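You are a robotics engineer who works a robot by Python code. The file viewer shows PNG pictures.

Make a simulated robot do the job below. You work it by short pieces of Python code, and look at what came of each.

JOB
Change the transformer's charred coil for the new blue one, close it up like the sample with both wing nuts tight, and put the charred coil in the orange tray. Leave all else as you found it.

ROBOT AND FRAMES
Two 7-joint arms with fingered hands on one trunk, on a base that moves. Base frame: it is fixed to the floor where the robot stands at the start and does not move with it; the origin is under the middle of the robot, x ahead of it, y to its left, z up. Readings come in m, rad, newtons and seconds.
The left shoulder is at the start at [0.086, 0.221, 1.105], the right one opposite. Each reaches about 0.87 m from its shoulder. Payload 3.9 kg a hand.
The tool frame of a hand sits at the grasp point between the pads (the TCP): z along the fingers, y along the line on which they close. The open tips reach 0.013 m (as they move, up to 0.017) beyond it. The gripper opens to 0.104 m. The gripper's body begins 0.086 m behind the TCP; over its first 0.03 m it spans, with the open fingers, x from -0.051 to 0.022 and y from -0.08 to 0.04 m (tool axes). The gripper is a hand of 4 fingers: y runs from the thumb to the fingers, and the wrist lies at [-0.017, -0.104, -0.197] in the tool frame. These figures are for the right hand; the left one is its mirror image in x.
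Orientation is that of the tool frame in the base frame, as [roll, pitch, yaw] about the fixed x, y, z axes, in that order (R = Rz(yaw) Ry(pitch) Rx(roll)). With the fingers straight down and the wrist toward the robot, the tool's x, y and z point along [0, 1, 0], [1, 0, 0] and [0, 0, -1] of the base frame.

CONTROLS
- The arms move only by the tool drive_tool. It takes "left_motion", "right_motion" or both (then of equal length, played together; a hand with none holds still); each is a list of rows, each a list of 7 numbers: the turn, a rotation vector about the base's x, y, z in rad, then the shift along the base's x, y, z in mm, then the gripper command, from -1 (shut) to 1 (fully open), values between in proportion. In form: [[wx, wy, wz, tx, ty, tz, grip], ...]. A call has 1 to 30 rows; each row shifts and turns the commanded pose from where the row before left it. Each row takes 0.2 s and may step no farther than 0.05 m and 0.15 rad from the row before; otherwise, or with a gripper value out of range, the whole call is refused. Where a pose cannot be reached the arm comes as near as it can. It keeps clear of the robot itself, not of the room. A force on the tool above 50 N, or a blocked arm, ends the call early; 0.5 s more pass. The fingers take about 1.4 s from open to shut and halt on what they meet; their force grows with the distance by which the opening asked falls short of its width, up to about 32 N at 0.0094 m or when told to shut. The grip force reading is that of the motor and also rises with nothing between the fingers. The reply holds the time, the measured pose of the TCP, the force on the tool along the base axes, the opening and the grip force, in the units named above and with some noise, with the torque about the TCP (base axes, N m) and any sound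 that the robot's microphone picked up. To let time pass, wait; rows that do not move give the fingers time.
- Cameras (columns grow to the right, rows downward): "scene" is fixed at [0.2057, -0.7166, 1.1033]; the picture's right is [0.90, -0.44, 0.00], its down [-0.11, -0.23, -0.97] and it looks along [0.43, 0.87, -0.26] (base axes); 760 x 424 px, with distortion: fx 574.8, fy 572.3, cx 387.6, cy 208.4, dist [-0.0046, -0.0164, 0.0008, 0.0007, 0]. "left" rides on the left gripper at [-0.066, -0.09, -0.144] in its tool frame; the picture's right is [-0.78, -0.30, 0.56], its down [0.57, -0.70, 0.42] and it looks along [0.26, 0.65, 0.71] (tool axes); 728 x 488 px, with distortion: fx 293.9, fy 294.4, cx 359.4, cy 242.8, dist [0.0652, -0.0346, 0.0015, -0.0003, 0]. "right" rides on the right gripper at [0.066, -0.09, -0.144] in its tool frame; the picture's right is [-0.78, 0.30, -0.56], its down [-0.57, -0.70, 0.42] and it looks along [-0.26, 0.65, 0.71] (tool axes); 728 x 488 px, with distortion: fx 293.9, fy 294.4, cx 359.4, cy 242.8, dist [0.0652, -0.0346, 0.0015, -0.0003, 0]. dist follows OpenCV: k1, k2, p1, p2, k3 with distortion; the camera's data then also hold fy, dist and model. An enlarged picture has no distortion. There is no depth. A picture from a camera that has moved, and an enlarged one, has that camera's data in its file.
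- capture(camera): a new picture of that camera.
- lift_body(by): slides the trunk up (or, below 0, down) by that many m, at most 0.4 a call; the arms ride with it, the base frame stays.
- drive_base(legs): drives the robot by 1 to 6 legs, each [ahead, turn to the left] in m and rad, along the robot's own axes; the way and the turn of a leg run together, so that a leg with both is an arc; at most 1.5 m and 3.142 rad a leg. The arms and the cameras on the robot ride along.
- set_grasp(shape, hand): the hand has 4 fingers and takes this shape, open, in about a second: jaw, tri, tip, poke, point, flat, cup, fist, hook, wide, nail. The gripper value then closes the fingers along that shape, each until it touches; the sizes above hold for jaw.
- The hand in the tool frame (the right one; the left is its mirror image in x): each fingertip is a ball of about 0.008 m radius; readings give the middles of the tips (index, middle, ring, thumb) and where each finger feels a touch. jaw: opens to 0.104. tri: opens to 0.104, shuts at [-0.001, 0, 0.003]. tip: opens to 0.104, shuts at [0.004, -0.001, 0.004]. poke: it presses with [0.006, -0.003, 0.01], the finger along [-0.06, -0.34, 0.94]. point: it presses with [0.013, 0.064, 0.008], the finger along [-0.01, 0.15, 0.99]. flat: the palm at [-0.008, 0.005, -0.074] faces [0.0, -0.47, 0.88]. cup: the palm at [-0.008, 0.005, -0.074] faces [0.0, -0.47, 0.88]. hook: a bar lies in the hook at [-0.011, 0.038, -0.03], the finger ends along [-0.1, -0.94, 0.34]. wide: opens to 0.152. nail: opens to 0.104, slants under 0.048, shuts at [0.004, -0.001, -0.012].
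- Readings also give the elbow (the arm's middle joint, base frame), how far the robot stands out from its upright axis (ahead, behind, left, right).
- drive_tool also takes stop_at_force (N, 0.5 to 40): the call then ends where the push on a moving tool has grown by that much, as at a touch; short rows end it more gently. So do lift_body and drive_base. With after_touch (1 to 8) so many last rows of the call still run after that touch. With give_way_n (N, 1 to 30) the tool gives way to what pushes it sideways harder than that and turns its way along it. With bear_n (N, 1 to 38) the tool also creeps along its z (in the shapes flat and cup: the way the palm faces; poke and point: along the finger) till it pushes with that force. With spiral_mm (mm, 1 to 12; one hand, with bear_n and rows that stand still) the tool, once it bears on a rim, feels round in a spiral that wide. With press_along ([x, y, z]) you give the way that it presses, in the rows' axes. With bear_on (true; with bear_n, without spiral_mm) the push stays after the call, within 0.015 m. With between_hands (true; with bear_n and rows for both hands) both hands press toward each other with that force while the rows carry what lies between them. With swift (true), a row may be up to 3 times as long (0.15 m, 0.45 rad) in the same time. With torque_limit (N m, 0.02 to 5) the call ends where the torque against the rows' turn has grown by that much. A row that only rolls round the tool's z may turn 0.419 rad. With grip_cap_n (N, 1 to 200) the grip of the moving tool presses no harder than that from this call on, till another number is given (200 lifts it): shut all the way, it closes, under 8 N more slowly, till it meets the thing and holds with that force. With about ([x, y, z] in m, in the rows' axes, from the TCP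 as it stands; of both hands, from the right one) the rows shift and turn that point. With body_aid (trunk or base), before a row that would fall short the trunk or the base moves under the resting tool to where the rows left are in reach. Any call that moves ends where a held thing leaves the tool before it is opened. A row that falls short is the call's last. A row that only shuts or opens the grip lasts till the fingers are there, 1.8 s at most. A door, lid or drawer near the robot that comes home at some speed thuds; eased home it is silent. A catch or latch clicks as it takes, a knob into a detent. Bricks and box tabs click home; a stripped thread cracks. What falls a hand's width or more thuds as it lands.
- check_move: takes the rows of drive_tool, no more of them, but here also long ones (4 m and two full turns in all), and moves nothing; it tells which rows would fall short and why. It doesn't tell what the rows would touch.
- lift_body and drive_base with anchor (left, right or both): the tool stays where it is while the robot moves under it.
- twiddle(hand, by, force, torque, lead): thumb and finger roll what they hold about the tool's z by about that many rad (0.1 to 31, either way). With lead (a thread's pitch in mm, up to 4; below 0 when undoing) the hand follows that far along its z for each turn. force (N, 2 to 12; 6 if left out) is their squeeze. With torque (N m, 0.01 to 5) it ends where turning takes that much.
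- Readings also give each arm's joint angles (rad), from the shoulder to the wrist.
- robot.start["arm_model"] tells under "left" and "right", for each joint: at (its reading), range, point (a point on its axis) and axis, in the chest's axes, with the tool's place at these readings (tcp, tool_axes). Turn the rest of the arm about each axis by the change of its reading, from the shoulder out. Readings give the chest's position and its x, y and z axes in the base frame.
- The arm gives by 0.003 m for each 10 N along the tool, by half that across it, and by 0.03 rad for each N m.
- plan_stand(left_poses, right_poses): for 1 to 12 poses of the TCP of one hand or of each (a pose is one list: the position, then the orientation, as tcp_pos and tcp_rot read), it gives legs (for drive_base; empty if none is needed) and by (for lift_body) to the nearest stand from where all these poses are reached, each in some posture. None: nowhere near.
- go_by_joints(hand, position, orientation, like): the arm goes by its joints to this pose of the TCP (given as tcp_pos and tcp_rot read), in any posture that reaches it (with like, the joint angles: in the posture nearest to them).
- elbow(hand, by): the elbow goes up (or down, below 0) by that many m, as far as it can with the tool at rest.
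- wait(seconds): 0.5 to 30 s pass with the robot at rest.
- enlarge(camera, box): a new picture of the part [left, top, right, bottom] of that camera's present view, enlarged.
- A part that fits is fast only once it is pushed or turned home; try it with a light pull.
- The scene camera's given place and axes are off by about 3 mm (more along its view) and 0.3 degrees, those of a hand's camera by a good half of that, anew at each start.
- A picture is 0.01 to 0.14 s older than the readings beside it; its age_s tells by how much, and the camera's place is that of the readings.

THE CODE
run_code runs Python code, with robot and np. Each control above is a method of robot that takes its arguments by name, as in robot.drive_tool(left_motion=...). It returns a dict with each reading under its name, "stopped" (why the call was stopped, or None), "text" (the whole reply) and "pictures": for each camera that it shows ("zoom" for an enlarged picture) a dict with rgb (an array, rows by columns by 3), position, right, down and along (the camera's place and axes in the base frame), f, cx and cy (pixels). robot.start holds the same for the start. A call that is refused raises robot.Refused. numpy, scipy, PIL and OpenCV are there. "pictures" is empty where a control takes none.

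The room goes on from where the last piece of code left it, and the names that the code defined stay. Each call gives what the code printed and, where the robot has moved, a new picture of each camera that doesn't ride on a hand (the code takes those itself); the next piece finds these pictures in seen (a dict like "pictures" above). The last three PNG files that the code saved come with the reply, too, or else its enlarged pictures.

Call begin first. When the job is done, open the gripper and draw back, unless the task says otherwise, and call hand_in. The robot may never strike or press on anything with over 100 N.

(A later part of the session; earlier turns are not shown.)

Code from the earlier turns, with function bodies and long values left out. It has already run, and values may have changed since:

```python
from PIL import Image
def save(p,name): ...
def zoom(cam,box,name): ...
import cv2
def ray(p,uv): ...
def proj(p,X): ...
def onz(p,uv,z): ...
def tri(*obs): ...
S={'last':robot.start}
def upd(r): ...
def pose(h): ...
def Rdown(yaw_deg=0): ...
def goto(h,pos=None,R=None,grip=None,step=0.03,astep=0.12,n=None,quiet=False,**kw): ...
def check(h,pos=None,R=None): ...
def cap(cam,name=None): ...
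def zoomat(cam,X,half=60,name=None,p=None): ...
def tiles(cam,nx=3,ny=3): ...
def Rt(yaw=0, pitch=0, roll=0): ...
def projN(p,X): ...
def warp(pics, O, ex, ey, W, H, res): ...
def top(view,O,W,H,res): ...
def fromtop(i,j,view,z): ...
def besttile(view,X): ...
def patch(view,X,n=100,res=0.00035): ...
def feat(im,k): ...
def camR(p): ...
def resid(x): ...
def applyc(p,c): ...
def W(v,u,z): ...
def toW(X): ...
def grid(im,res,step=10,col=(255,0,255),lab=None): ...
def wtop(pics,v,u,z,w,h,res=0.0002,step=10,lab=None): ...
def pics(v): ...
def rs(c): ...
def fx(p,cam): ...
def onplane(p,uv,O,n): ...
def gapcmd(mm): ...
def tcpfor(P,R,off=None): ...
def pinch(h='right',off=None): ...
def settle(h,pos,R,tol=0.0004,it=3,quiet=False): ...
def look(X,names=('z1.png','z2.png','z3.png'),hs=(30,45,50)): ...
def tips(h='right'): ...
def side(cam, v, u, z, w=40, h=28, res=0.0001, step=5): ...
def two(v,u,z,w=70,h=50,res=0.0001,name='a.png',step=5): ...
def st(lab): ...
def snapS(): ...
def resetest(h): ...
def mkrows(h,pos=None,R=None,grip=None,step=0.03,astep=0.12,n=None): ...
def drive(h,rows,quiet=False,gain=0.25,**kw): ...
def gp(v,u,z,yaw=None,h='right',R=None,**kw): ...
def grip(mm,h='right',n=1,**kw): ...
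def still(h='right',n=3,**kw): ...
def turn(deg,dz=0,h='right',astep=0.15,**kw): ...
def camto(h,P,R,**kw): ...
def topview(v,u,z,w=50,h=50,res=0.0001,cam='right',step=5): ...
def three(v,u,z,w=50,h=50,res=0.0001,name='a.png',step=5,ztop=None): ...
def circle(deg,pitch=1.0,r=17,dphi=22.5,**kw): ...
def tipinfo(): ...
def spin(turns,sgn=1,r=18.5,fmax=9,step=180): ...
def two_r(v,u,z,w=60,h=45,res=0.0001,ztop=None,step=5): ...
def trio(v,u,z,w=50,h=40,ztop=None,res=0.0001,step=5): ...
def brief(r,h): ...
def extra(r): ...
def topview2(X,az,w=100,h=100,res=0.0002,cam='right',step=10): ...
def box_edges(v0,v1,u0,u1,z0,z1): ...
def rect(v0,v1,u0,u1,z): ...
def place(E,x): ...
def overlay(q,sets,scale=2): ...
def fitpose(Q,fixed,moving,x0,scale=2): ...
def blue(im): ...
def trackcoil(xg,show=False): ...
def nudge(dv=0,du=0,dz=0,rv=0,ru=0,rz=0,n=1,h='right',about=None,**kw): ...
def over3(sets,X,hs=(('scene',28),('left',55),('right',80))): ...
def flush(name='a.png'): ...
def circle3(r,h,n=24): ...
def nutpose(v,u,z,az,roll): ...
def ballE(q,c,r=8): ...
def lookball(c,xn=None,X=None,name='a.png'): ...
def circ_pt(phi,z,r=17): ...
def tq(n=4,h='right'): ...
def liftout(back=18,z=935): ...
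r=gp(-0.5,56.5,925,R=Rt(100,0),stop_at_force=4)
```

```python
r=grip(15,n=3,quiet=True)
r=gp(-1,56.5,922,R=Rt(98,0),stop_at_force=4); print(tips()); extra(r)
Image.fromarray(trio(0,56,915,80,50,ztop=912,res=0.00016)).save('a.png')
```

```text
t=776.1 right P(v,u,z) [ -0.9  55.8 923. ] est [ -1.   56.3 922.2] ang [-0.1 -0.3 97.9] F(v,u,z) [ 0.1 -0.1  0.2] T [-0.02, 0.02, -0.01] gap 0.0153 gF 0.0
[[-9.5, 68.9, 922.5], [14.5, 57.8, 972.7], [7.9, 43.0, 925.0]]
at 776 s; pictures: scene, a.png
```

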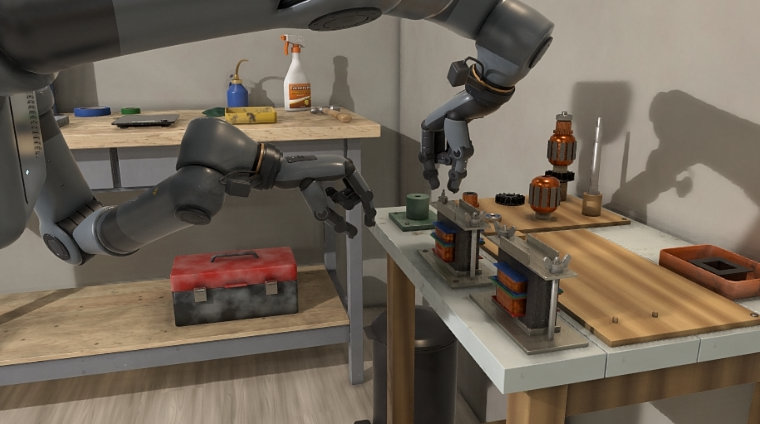

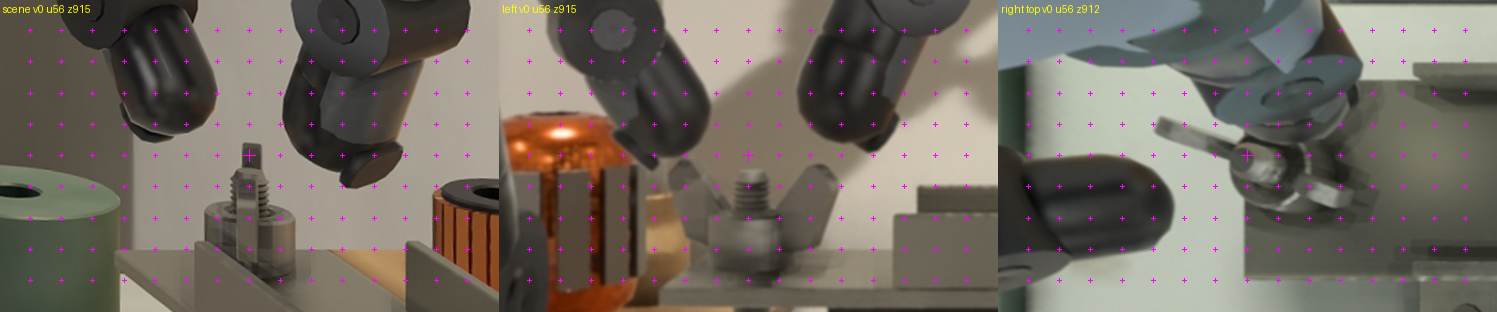

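```python
r=gp(-1,56.3,909.2,R=Rt(98,0),stop_at_force=4); print(tips()); extra(r)
if not r['stopped']:
    r=grip(11.5,n=3,quiet=True); tq()
    for i in range(5):
        r=turn(-14,dz=0.0,torque_limit=0.25,quiet=True,astep=0.125); extra(r); print(r['stopped']); T=tq()
        if r['stopped'] or T>0.235: break
Image.fromarray(trio(0,56,908,70,45,ztop=910,res=0.00014)).save('a.png')
```

```text
t=777.1 right P(v,u,z) [ -1.2  58.  910.5] est [ -1.   56.7 909.5] ang [-0.1 -0.3 98.1] F(v,u,z) [-0.5 -0.1  0.2] T [-0.02, 0.01, -0.02] gap 0.0153 gF 0.1
[[-9.8, 71.0, 910.0], [14.2, 60.0, 960.2], [7.7, 45.2, 912.5]]
  yaw 97.9 psi 126.2 Tz -0.002 F 0.0,-0.6,-0.1 gap 0.0125 gF 0.1 idx [-10.1  69.3 910.5] th [  7.2  45.7 911.4] mid [ -1.4  57.5 911. ] r 14.6
None
  yaw 84.1 psi 112.5 Tz 0.015 F 0.6,-0.5,0.6 gap 0.0109 gF 0.0 idx [ -6.1  71.3 911. ] th [  5.1  44.2 911.7] mid [ -0.5  57.8 911.4] r 14.7
None
  yaw 70.0 psi 105.0 Tz 0.081 F -0.3,-2.2,1.0 gap 0.0111 gF 3.3 idx [ -4.   68.2 910.5] th [  2.6  43.5 910.7] mid [ -0.7  55.8 910.6] r 12.8
None
  yaw 56.3 psi 92.8 Tz 0.178 F -3.1,1.1,0.2 gap 0.0124 gF 1.1 idx [ -1.6  70.7 910.1] th [ -0.2  42.1 910.2] mid [ -0.9  56.4 910.2] r 14.3
None
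  yaw 42.6 psi 80.4 Tz 0.205 F -1.8,2.1,-0.1 gap 0.0106 gF 1.0 idx [  3.7  71.  909.4] th [ -1.1  42.7 910.9] mid [  1.3  56.8 910.2] r 14.4
None
  yaw 28.4 psi 64.3 Tz 0.246 F -1.0,2.5,0.4 gap 0.0105 gF 0.3 idx [  7.1  68.7 910.4] th [ -5.6  42.3 911.3] mid [  0.8  55.5 910.8] r 14.6
at 796 s; pictures: scene, a.png
```

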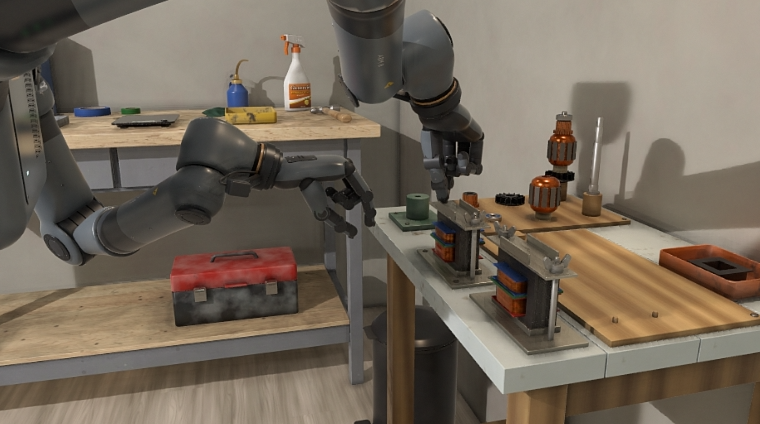

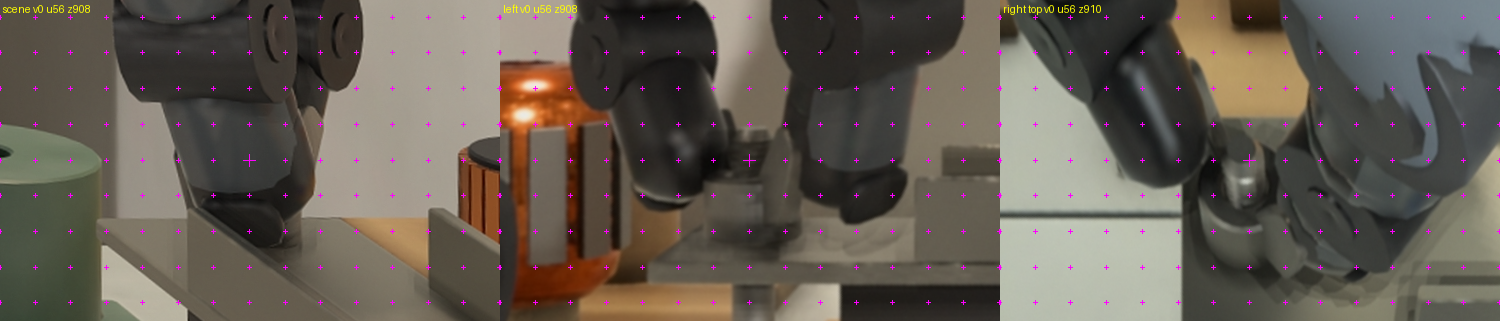

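```python
r=turn(-14,dz=0.0,torque_limit=0.12,quiet=True,astep=0.125); extra(r); print(r['stopped']); T=tq()
liftout(back=24,z=940)
r=gp(0,30,990,R=Rt(0,-5)); extra(r)
def vst(ims):
    w=max(i.shape[1] for i in ims)
    return np.vstack([np.pad(i,((0,0),(0,w-i.shape[1]),(0,0))) for i in ims])
Image.fromarray(vst([trio(0,56,905,50,36,ztop=912),trio(0,-56,905,50,36,ztop=912),trio(0,-111,905,50,36,ztop=912)])).save('a.png')
```

```text
None
  yaw 14.3 psi 50.3 Tz 0.273 F -1.8,3.2,0.1 gap 0.0105 gF 0.8 idx [ 10.   66.7 910.4] th [ -8.6  44.3 911.3] mid [  0.7  55.5 910.8] r 14.6
t=804.4 right P(v,u,z) [ -0.6  57.4 940.1] est [ -1.1  57.4 942.7] ang [-0.3 -0.  37.9] F(v,u,z) [-0.9  0.1 -0.7] T [-0.03, -0.01, 0.01] gap 0.0178 gF 0.0
t=806.2 right P(v,u,z) [ -2.1  28.3 988.1] est [ -0.5  29.6 989.5] ang [-0.2 -4.8 -0.1] F(v,u,z) [ 0.8 -0.5  0.9] T [-0.01, -0.02, 0.04] gap 0.0178 gF 0.1
at 806 s; pictures: scene, a.png
```

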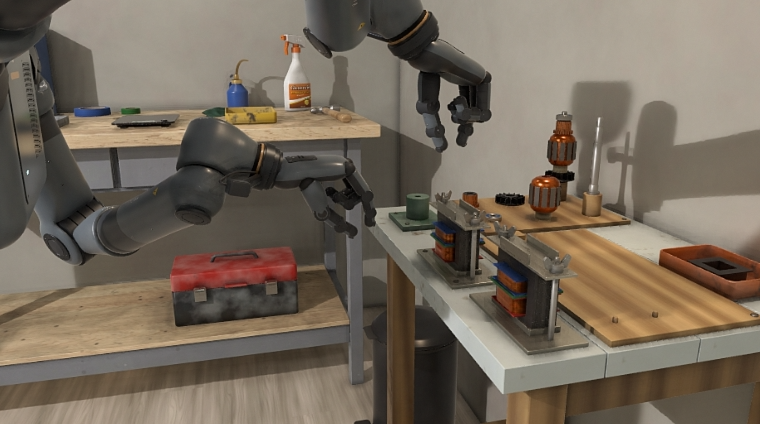

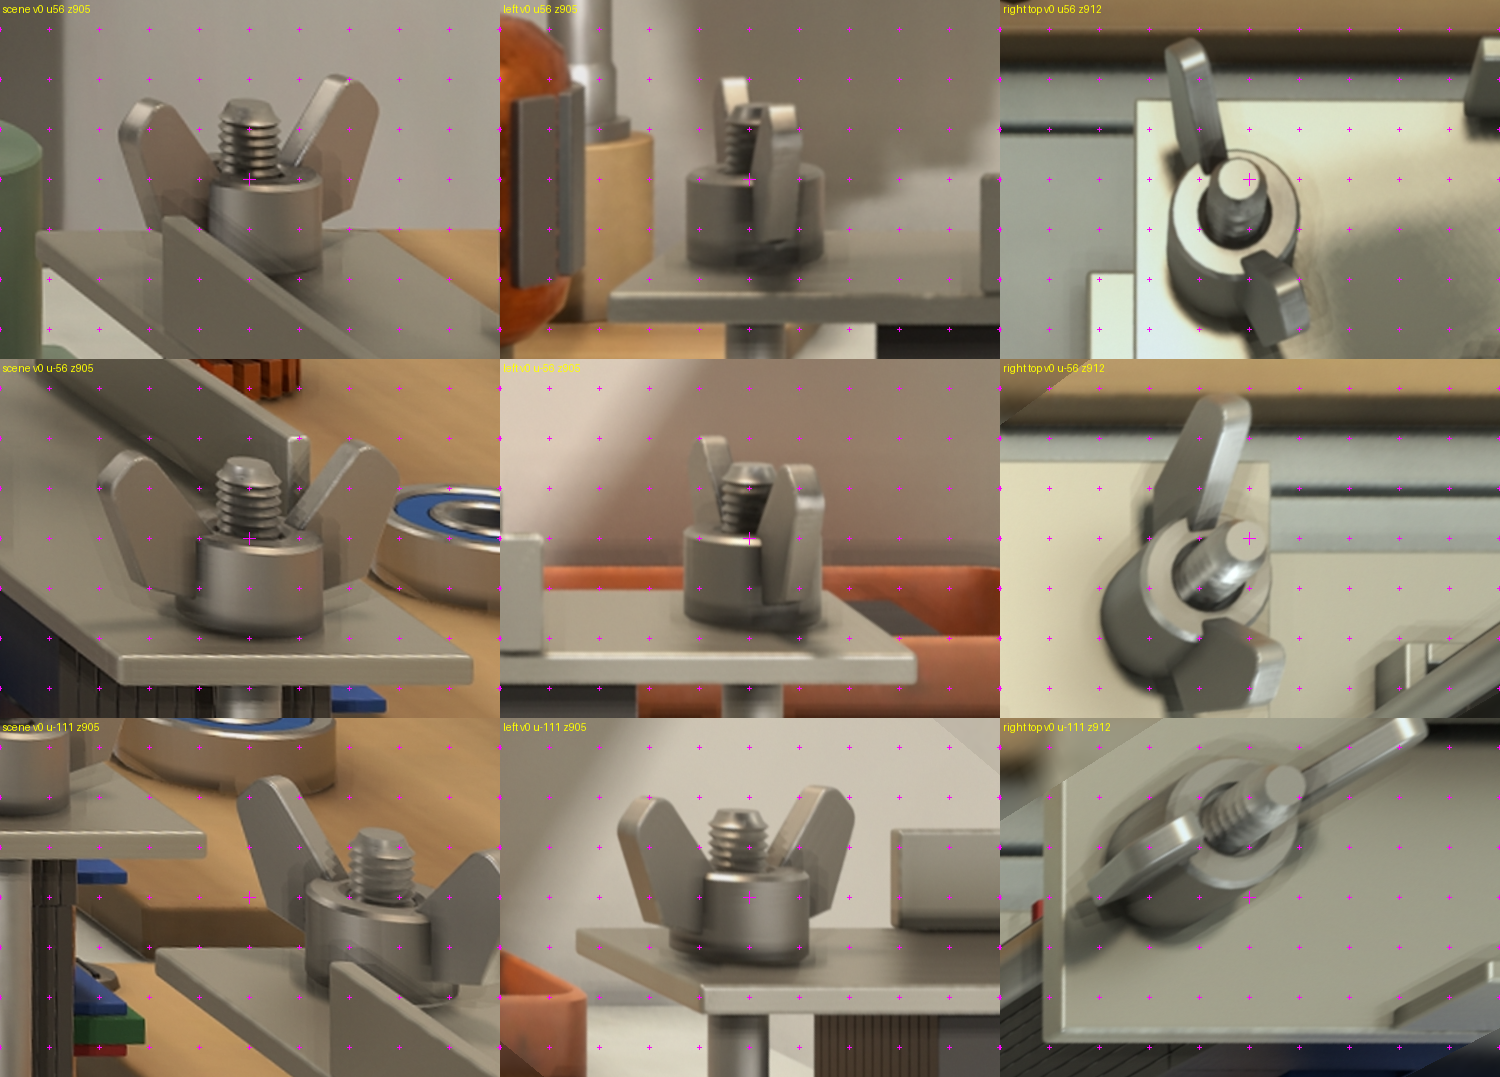

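```python
a=side('left',-12,0,866,170,110,res=0.00017,step=10)
b=side('scene',0,-42,866,85,110,res=0.00017,step=10)
h=min(a.shape[0],b.shape[0])
Image.fromarray(np.hstack([a[:h],b[:h]])).save('a.png')
z=robot.enlarge(camera='scene',box=[400,180,620,370])['pictures']['zoom']; save(z,'b.png')
z=robot.enlarge(camera='scene',box=[640,235,760,310])['pictures']['zoom']; save(z,'c.png')
```

```text
at 806 s; pictures: a.png, b.png, c.png
```

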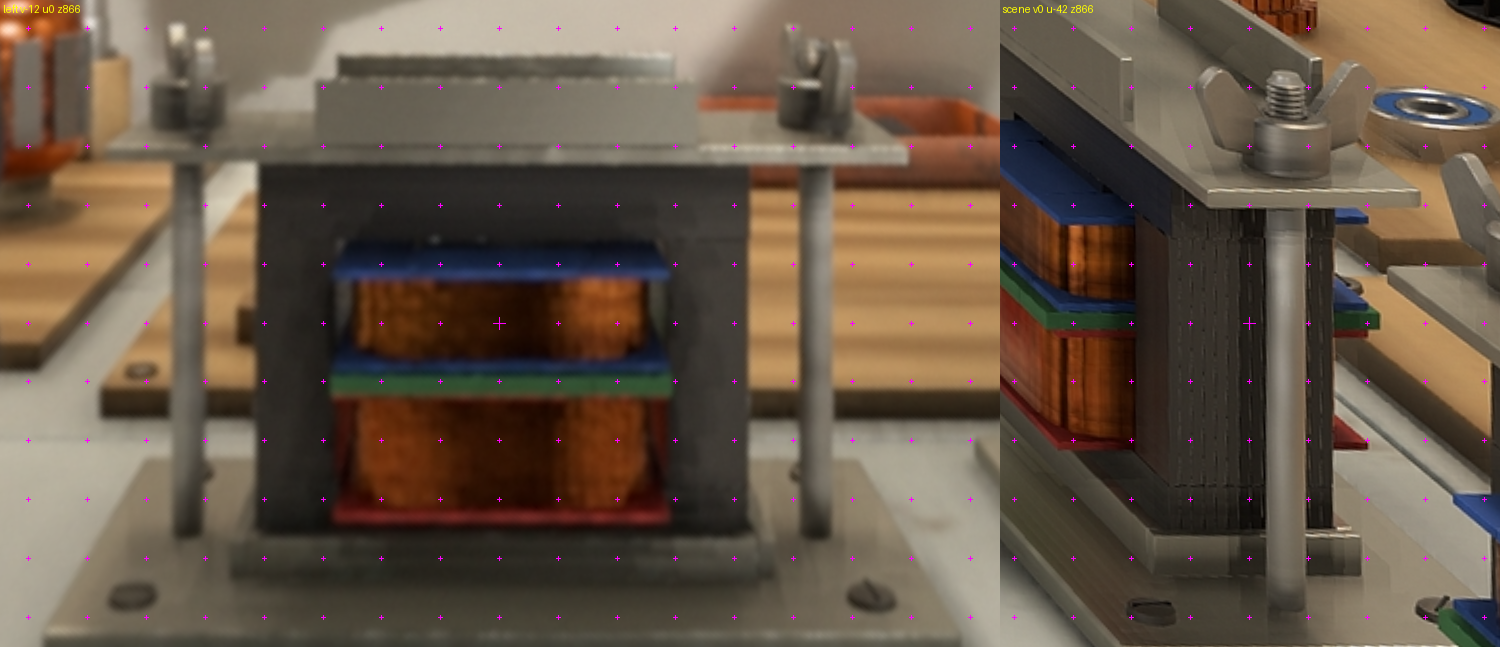

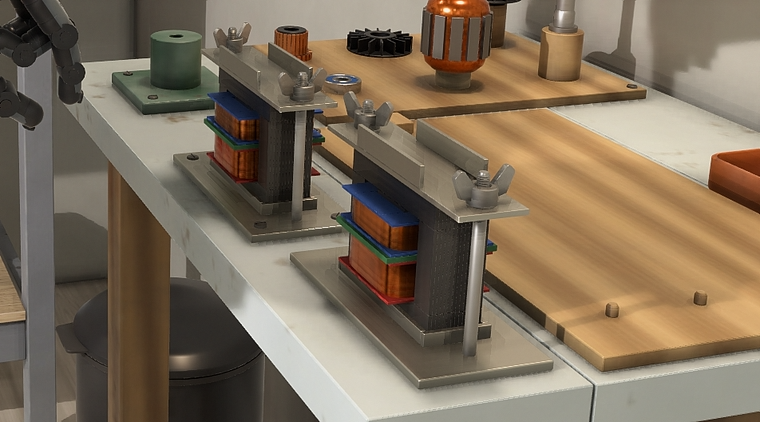

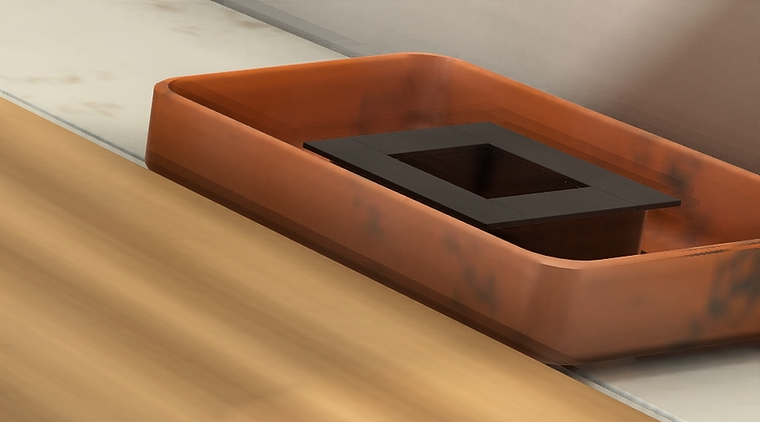

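```python
print('start', robot.start['right_tcp_pos'], robot.start['right_tcp_rot'], robot.start['left_tcp_pos'], robot.start['left_tcp_rot'])
print('now', pose('right')[0], pose('left')[0], S['last']['left_elbow'], S['last']['right_elbow'])
resetest('right'); resetest('left')
r=goto('right',[0.53,-0.20,1.05],Rt(0,-10)); extra(r)
r=drive('right',[[0,0,0,0,0,0,1.0]]*4); extra(r)
check('left',np.array([0.46,0.12,0.98]),Rt(-8,-15))
```

```text
start [0.5551, -0.2841, 0.9626] [-3.142, -0.001, 1.57] [0.5828, 0.1802, 1.0526] [3.141, 0.0, 1.571]
now [ 0.6208 -0.0703  0.9917] [0.5133 0.0005 0.8709] [0.1513, 0.3004, 0.8275] [0.3028, -0.3727, 1.2446]
t=808.0 right P(v,u,z) [ -65.5 -115.  1043.5] est [ -66.  -115.9 1045.7] ang [-0.  -9.8 -0.1] F(v,u,z) [0.1 0.4 0.2] T [0.0, 0.02, 0.02] gap 0.0178 gF 0.1
t=813.8 right P(v,u,z) [ -65.8 -115.5 1043.9] est [ -66.  -115.9 1045.7] ang [-0.  -9.8 -0.1] F(v,u,z) [-0.3 -0.3 -0.2] T [-0.03, 0.02, 0.0] gap 0.0908 gF 0.1
left hand would fall short: row 4 (row 4: the arm would meet the robot's body; short by 0.005 m and 0.0 rad; another posture of the arm reaches the last pose; with body_aid the robot looks for a place from which the rows are in reach)
left fingertips at the last pose, as now bent (base frame): [[0.472, 0.111, 0.98], [0.447, 0.134, 1.023], [0.443, 0.153, 1.031], [0.446, 0.122, 0.974]]
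at 814 s; pictures: scene
```

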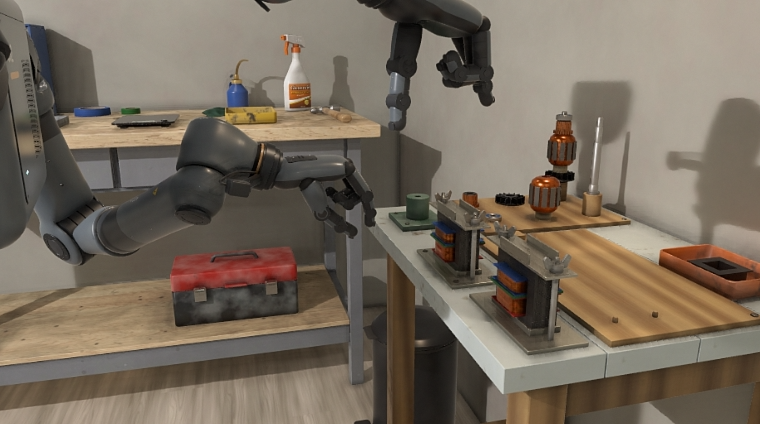

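```python
r=goto('left',[0.50,0.09,0.97],Rt(-8,-22),stop_at_force=8); extra(r)
r=upd(robot.elbow(hand='left',by=0.12)); print(r['left_elbow'], r['stopped']); resetest('left')
check('left',np.array([0.52,0.24,1.05]),Rt(0,-10))
```

```text
t=821.7 left P(v,u,z) [-149.3  162.2  969.1] est [-149.5  162.7  967.1] ang [  0.3 -22.1  -8.5] F(v,u,z) [-0.3  0.1 -0.1] T [-0.02, 0.0, 0.0] gap 0.0115 gF 0.0
[0.2193, 0.3758, 0.8952] None
every row is in reach
left fingertips at the last pose, as now bent (base frame): [[0.533, 0.232, 1.046], [0.509, 0.25, 1.091], [0.503, 0.269, 1.099], [0.505, 0.24, 1.042]]
at 823 s; pictures: scene
```

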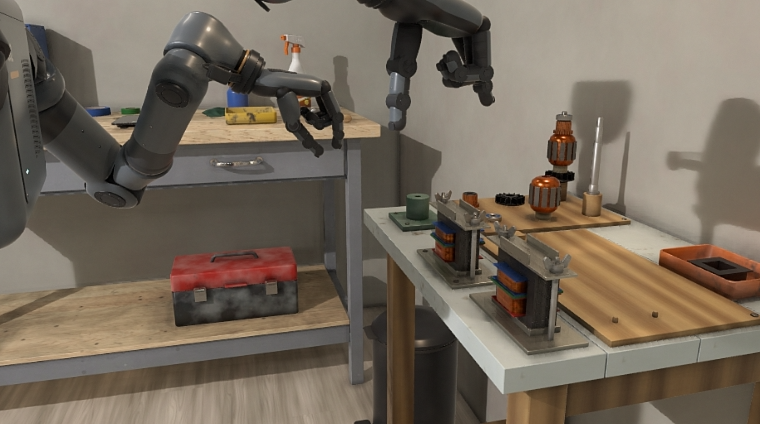

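```python
r=goto('left',[0.52,0.24,1.05],Rt(0,-10)); extra(r)
r=drive('left',[[0,0,0,0,0,0,1.0]]*2); extra(r)
r=goto('right',[0.50,-0.28,1.08],Rt(0,-10)); extra(r)
r=upd(robot.wait(seconds=3)); extra(r)
p0=robot.start['pictures']['scene']['rgb']; p1=cap('scene')['rgb']
cr=lambda p: cv2.resize(np.ascontiguousarray(p[90:424,350:760]),None,fx=1.8,fy=1.8,interpolation=cv2.INTER_CUBIC)
import cv2
Image.fromarray(np.hstack([cr(p0),cr(p1)])).save('a.png')
save(cap('right'),'b.png')
Image.fromarray(np.hstack([side('scene',0,56,905,50,36),side('scene',0,-56,905,50,36)])).save('c.png')
```

```text
t=826.7 left P(v,u,z) [-157.5  315.8 1046.4] est [-159.3  314.3 1046.4] ang [ 0.1 -9.8  0.1] F(v,u,z) [0.2 0.4 0. ] T [0.02, -0.04, 0.01] gap 0.0115 gF 0.0
t=828.3 left P(v,u,z) [-157.1  316.5 1045.9] est [-159.3  314.3 1046.4] ang [ 0.1 -9.8  0.1] F(v,u,z) [-0.  -0.3  0.2] T [0.03, -0.01, 0.01] gap 0.0952 gF 0.2
t=829.6 right P(v,u,z) [ -79.4 -201.6 1075.6] est [ -80.1 -200.8 1076.2] ang [ 0.1 -9.9 -0. ] F(v,u,z) [-0.3  0.6 -0.1] T [0.01, -0.02, 0.0] gap 0.0907 gF 0.1
at 834 s; pictures: scene, a.png, b.png, c.png
```

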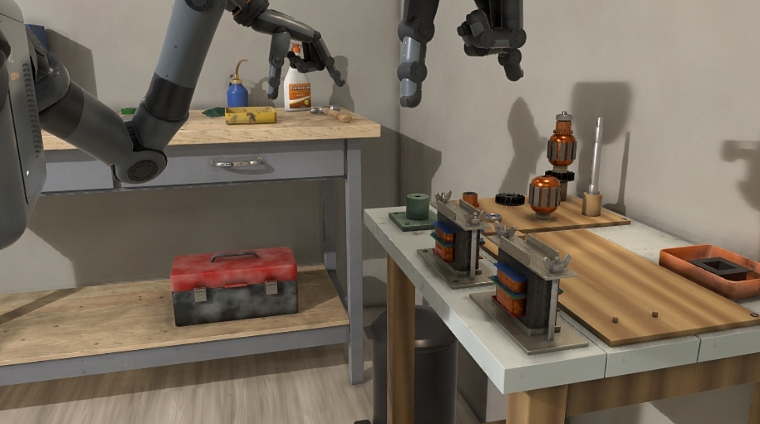

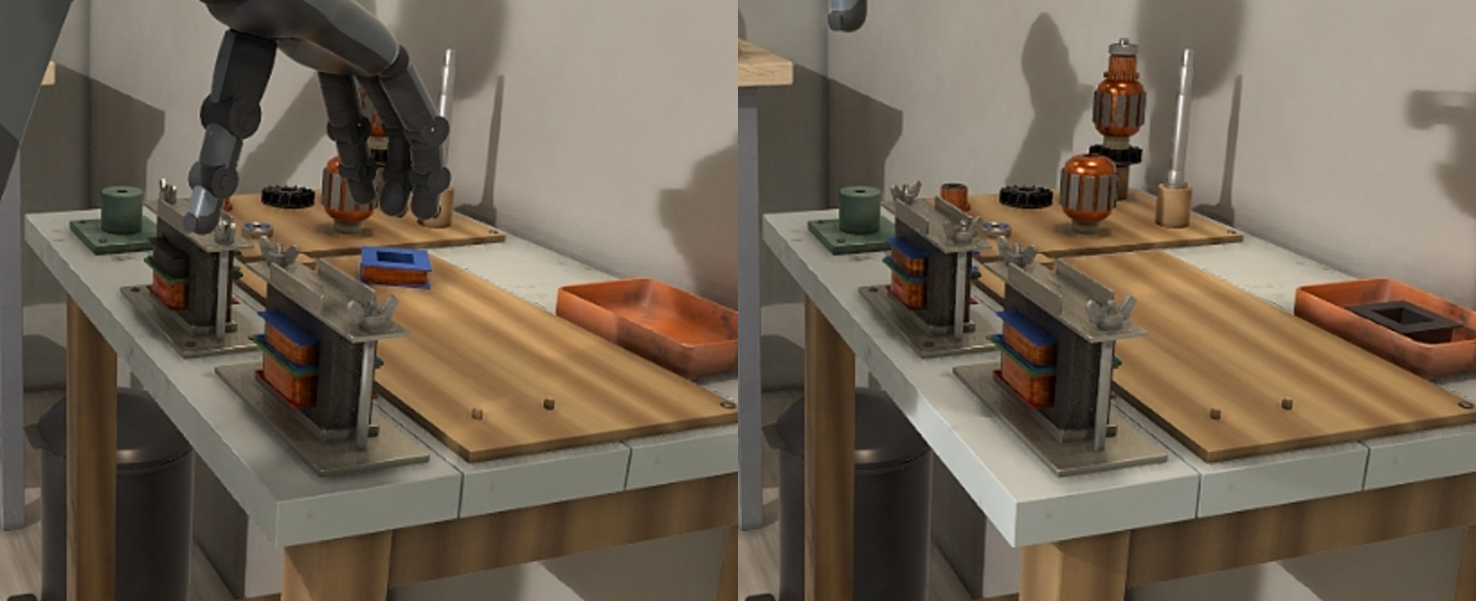

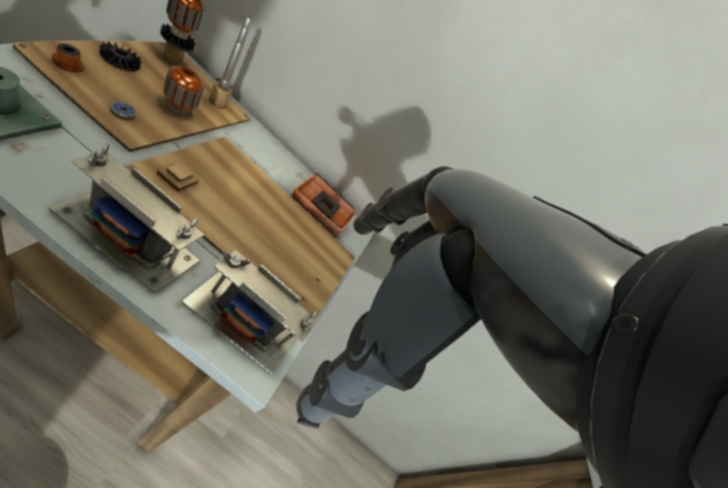

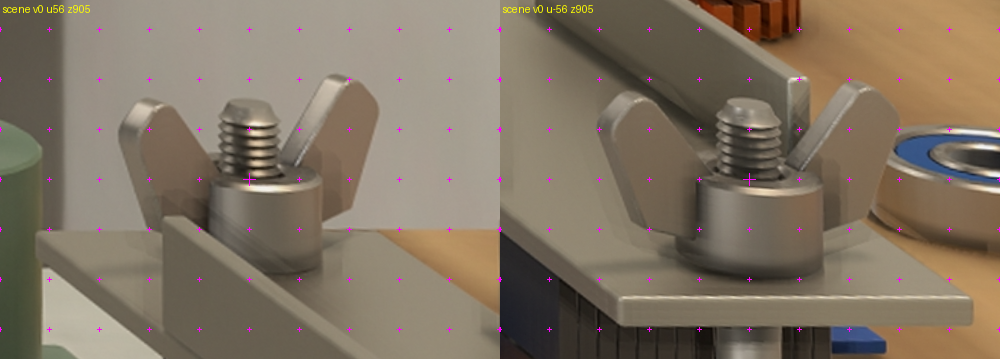

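Request:
hand_in()

```text
Handed in.
```

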